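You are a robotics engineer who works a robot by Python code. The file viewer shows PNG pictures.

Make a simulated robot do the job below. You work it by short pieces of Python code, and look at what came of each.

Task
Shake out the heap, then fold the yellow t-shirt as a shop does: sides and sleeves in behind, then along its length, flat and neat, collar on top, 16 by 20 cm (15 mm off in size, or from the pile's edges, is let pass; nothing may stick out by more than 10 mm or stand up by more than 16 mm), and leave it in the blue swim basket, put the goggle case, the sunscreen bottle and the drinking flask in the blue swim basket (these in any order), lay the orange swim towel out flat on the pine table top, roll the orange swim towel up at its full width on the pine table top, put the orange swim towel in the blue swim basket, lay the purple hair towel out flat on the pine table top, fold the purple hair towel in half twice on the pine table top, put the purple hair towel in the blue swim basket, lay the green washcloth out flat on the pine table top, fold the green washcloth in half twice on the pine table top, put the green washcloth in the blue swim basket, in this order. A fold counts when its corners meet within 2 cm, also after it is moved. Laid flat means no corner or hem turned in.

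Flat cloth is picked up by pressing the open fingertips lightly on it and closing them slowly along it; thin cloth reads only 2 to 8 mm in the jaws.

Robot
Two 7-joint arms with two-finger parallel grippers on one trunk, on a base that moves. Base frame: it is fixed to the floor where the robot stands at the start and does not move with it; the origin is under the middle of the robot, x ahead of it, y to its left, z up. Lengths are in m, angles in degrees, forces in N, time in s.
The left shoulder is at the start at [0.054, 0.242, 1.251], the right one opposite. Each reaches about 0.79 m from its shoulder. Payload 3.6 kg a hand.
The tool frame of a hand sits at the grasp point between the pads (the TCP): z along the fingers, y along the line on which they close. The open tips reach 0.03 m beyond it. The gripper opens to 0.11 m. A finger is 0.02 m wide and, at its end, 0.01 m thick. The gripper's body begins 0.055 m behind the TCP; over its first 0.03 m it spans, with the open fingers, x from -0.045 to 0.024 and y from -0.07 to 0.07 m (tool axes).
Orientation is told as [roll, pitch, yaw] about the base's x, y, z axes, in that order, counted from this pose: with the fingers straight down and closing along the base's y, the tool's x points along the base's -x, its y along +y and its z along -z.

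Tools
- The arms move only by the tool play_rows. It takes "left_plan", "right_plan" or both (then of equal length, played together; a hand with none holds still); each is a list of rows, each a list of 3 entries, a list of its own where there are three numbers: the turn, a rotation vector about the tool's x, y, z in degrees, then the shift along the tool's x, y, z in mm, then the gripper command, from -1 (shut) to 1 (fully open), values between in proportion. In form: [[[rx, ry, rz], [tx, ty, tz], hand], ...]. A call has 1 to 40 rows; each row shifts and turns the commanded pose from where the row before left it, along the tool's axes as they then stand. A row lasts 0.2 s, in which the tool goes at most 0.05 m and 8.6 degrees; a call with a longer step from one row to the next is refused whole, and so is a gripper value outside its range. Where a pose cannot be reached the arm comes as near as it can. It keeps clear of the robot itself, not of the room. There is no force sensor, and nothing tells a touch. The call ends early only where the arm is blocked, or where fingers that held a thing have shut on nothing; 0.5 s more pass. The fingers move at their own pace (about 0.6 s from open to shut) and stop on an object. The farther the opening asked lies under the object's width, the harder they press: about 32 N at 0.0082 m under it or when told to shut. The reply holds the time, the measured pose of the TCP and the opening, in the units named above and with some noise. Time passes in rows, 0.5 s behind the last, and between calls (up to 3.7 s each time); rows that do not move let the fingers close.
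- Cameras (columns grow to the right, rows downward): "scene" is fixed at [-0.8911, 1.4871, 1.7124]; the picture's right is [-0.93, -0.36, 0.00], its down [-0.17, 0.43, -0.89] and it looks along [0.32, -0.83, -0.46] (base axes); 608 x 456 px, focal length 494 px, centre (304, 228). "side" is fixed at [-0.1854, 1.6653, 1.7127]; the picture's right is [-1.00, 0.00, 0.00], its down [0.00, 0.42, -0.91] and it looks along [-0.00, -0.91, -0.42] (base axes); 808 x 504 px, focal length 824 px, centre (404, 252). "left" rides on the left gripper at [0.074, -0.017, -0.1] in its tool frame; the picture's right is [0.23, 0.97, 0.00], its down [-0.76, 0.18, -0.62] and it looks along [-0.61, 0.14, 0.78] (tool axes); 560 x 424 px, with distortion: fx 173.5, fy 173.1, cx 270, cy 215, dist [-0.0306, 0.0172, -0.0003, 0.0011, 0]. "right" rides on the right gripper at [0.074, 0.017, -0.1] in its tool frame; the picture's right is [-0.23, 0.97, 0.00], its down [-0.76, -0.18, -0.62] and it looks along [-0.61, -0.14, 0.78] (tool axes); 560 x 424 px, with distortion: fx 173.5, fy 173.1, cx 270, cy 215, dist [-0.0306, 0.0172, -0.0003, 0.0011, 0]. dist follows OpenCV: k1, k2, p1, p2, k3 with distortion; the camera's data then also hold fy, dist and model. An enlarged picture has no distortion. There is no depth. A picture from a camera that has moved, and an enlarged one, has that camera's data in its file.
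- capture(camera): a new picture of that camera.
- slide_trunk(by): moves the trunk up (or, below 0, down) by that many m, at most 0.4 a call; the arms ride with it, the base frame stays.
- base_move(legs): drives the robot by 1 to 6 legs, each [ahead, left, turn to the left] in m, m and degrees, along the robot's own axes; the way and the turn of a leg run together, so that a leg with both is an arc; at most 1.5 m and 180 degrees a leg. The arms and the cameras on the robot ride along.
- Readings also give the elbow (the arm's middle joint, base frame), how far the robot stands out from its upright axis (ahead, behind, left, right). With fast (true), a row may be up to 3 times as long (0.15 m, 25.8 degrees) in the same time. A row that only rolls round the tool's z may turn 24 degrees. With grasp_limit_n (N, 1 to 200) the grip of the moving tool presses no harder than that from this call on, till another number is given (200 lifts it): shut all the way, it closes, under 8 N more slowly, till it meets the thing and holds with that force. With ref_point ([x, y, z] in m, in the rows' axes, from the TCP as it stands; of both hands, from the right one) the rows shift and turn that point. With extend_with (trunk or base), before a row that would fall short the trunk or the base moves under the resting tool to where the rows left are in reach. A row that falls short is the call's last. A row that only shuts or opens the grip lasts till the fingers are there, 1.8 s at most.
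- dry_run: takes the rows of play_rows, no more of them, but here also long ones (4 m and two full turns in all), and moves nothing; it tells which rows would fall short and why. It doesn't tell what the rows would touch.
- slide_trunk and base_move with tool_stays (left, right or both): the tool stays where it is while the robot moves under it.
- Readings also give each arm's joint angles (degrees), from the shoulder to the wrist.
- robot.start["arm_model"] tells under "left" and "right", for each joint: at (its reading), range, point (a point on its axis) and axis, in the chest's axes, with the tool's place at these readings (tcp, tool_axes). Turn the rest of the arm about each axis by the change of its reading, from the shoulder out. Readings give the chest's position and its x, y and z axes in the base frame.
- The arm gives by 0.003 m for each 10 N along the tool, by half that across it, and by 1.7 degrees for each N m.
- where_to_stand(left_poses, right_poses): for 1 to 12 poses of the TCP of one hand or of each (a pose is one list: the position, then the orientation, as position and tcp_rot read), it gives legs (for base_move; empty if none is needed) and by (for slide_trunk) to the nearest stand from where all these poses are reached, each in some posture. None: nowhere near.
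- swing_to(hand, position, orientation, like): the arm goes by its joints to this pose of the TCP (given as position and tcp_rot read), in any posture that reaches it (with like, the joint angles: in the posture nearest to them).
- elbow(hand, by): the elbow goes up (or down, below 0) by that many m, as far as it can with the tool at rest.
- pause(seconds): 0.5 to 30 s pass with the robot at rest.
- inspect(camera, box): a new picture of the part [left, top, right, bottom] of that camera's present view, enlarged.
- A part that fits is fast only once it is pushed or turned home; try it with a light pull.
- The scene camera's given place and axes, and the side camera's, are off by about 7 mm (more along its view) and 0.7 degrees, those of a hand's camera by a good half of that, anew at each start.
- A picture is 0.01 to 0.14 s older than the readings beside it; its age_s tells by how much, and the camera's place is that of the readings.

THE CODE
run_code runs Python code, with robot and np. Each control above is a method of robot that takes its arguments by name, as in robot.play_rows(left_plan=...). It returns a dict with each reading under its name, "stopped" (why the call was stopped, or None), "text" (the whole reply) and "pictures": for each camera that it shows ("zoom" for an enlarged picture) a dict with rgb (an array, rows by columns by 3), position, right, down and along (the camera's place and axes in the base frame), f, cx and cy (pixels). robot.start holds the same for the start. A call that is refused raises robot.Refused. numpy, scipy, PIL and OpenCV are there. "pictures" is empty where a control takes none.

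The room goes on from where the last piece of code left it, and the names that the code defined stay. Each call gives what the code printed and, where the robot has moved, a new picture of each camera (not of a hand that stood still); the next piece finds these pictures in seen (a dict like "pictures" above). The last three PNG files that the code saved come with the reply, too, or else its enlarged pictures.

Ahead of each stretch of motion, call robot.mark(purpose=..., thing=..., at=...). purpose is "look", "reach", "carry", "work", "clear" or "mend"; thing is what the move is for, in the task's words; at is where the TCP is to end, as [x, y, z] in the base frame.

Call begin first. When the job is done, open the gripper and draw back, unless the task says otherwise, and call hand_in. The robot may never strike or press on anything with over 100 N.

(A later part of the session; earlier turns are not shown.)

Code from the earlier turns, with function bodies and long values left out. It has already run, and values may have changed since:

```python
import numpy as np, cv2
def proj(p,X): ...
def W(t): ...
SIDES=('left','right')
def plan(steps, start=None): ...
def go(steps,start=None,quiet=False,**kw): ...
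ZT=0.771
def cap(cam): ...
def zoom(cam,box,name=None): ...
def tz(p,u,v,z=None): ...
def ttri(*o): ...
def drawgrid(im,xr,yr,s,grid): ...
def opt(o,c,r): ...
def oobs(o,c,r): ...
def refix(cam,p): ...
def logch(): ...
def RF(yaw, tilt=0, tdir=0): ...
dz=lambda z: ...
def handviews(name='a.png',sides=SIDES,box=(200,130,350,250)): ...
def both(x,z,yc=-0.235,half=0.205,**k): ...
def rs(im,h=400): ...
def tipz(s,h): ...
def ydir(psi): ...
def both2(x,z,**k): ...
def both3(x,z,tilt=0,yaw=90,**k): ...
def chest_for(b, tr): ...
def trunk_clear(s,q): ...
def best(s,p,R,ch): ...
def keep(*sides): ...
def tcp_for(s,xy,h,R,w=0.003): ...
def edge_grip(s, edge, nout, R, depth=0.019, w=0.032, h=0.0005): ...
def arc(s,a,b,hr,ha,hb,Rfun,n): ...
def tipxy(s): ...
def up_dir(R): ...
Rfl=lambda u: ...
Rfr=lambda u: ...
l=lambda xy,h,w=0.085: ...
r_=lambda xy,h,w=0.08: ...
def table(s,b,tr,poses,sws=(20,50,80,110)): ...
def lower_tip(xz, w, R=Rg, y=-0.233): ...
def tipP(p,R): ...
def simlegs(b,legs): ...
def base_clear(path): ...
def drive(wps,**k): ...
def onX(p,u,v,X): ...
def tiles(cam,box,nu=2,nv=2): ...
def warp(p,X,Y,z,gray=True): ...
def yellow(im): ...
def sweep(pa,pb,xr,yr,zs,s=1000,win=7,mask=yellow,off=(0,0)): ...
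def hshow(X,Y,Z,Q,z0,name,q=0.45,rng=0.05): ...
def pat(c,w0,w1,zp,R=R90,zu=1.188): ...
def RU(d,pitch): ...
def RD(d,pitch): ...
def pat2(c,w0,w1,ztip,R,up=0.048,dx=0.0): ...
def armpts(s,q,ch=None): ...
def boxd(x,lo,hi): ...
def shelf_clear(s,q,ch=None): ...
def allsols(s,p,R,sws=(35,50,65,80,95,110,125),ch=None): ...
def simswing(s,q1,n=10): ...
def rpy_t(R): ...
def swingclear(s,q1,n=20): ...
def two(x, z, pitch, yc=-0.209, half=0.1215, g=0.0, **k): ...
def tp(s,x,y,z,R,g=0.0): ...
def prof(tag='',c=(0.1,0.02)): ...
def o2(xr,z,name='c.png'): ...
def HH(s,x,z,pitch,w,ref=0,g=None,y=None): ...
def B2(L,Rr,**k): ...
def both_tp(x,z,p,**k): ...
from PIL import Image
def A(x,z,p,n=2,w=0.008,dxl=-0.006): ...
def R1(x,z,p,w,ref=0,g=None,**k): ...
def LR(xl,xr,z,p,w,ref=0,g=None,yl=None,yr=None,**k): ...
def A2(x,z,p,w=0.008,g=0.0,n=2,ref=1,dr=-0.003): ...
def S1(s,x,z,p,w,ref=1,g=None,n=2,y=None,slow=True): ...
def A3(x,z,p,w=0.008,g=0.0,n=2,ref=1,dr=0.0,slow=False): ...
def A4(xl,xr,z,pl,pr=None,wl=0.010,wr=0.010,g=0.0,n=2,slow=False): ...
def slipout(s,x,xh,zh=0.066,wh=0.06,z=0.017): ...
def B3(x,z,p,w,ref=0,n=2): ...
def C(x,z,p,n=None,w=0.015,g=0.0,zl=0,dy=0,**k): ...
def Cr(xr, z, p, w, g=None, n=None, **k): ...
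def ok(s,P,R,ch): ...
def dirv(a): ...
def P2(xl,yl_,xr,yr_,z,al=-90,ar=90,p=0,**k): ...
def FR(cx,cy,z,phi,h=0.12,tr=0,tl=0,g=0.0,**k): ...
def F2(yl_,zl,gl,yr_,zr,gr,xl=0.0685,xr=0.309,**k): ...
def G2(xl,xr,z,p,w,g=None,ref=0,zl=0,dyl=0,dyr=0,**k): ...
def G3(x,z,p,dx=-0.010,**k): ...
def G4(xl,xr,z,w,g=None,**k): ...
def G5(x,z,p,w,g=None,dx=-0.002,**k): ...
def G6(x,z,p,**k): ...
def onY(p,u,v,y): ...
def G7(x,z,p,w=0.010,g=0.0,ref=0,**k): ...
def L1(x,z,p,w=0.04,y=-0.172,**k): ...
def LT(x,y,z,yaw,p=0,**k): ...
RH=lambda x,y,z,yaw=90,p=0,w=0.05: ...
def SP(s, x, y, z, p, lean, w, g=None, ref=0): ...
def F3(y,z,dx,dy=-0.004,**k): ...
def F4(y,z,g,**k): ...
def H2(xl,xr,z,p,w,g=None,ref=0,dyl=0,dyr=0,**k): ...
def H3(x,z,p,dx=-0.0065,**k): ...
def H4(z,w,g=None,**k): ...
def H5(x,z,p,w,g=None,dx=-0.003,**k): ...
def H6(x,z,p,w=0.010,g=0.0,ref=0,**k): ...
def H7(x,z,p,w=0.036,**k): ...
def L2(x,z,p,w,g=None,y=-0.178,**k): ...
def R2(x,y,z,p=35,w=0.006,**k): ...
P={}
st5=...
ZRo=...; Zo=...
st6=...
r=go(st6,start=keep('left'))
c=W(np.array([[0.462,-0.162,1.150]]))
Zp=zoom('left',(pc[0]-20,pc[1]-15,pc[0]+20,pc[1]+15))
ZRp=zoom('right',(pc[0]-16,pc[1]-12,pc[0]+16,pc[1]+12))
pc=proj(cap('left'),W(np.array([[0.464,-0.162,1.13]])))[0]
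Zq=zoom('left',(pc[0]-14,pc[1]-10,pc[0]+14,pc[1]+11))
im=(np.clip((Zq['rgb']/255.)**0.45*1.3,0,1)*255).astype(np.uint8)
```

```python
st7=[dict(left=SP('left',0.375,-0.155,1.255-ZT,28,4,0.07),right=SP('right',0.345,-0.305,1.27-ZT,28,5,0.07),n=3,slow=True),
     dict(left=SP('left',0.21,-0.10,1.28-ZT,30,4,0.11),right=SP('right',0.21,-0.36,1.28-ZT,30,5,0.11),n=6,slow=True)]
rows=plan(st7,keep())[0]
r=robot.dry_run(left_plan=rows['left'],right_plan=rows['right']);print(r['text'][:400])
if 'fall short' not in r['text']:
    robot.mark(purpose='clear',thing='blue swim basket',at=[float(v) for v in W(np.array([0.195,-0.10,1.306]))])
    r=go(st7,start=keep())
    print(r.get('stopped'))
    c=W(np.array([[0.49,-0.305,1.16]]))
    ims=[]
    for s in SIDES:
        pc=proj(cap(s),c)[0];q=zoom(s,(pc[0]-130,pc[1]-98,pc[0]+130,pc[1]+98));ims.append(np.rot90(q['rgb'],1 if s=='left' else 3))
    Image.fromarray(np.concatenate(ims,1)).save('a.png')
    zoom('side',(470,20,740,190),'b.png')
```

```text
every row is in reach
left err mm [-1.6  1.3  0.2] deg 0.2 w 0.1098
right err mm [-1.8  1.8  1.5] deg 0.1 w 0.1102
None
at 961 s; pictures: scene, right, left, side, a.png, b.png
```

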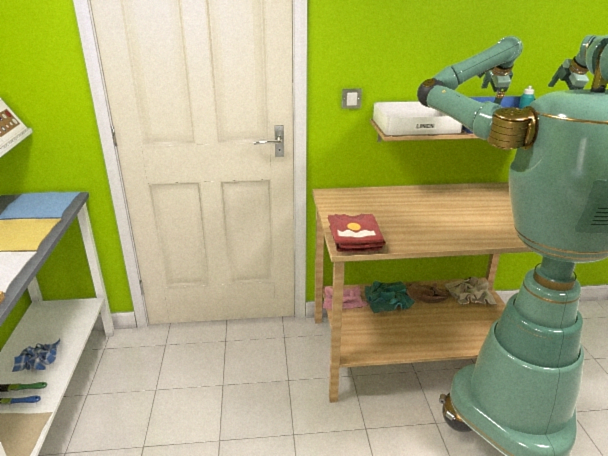

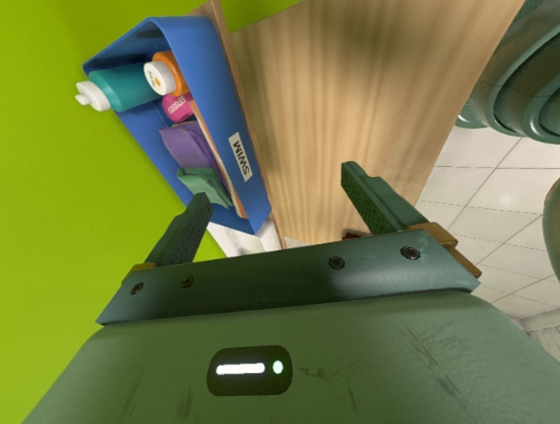

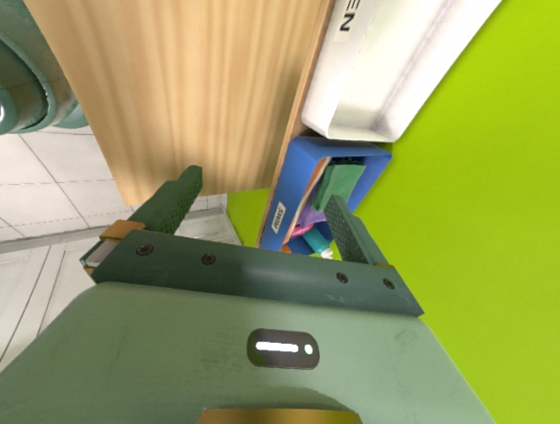

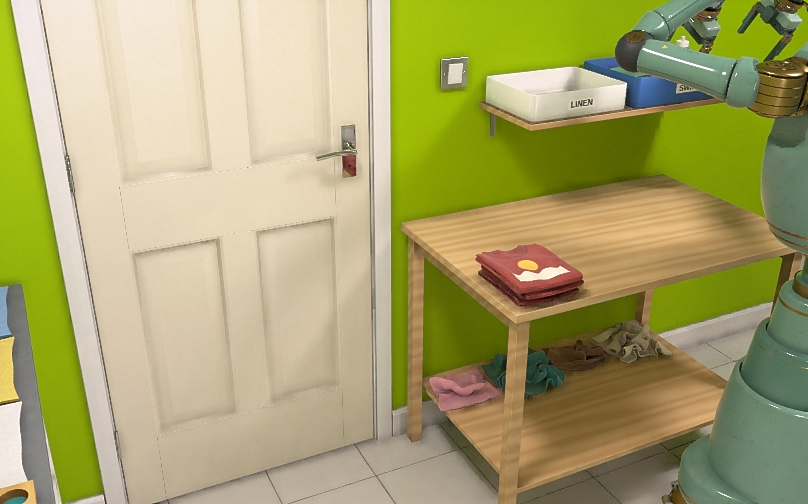

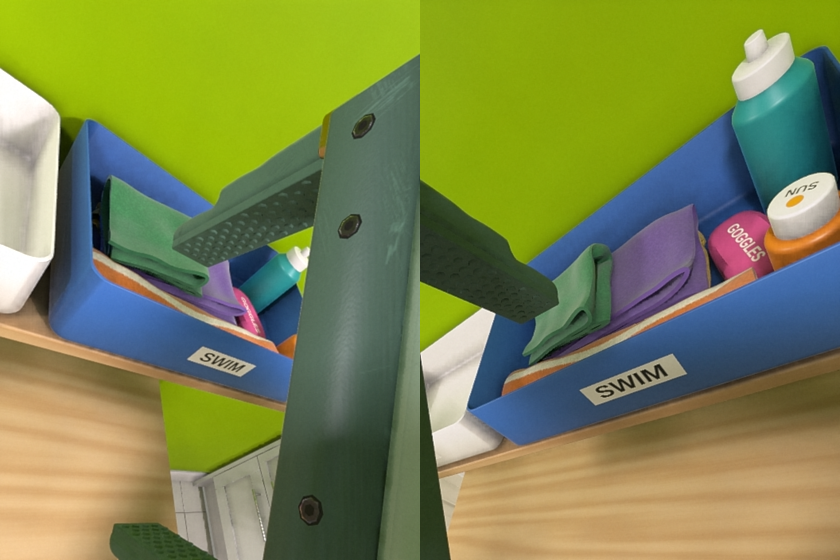

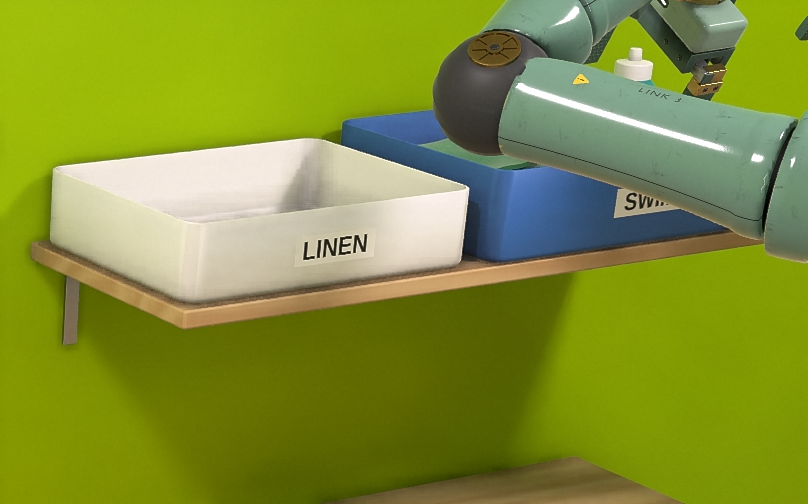

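```python
a=robot.start['pictures']['side']['rgb'];b=cap('side')['rgb']
Image.fromarray(np.concatenate([a[:,380:],b[:,380:]],1)).resize((1284,756),Image.LANCZOS).save('a.png')
a=robot.start['pictures']['scene']['rgb'];b=cap('scene')['rgb']
Image.fromarray(np.concatenate([a,b],1)).save('b.png')
```

```text
at 961 s; pictures: a.png, b.png
```

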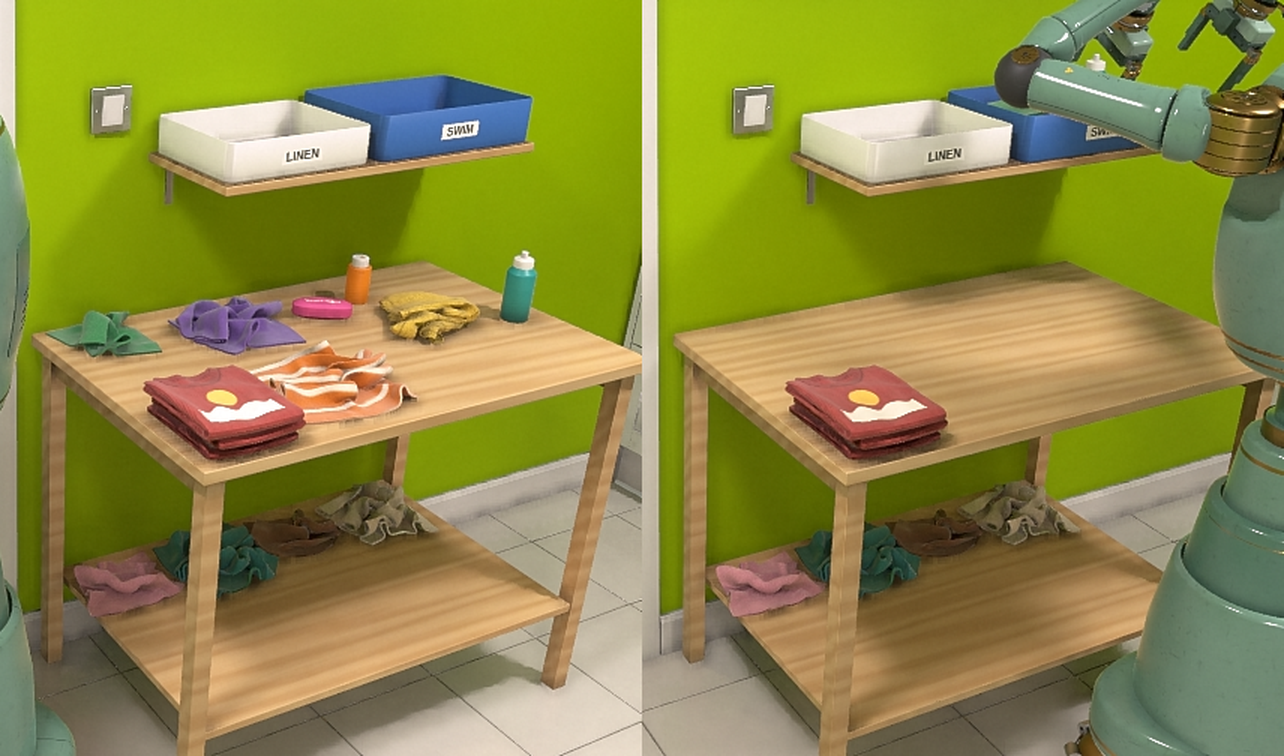

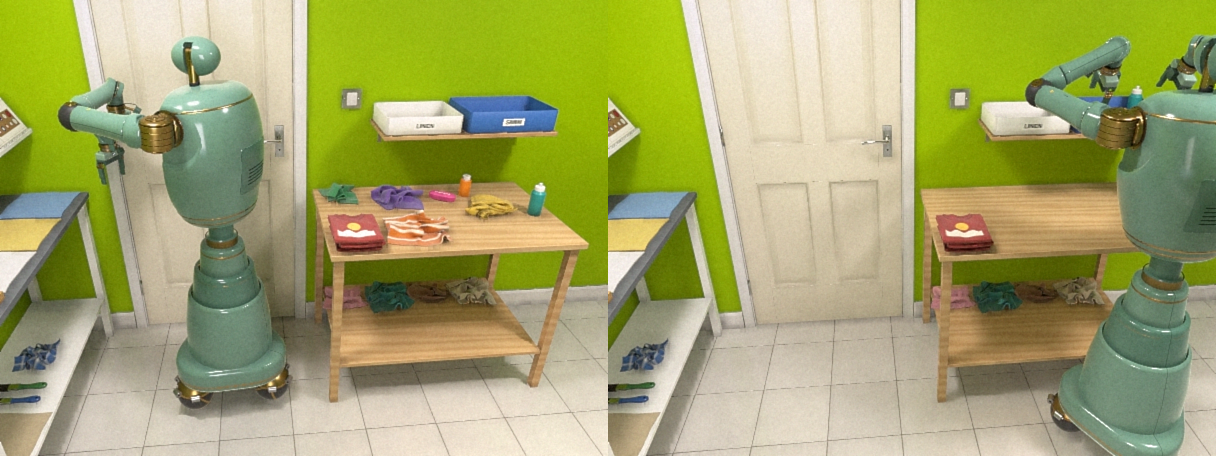

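Request:
hand_in()

```text
Handed in.
```

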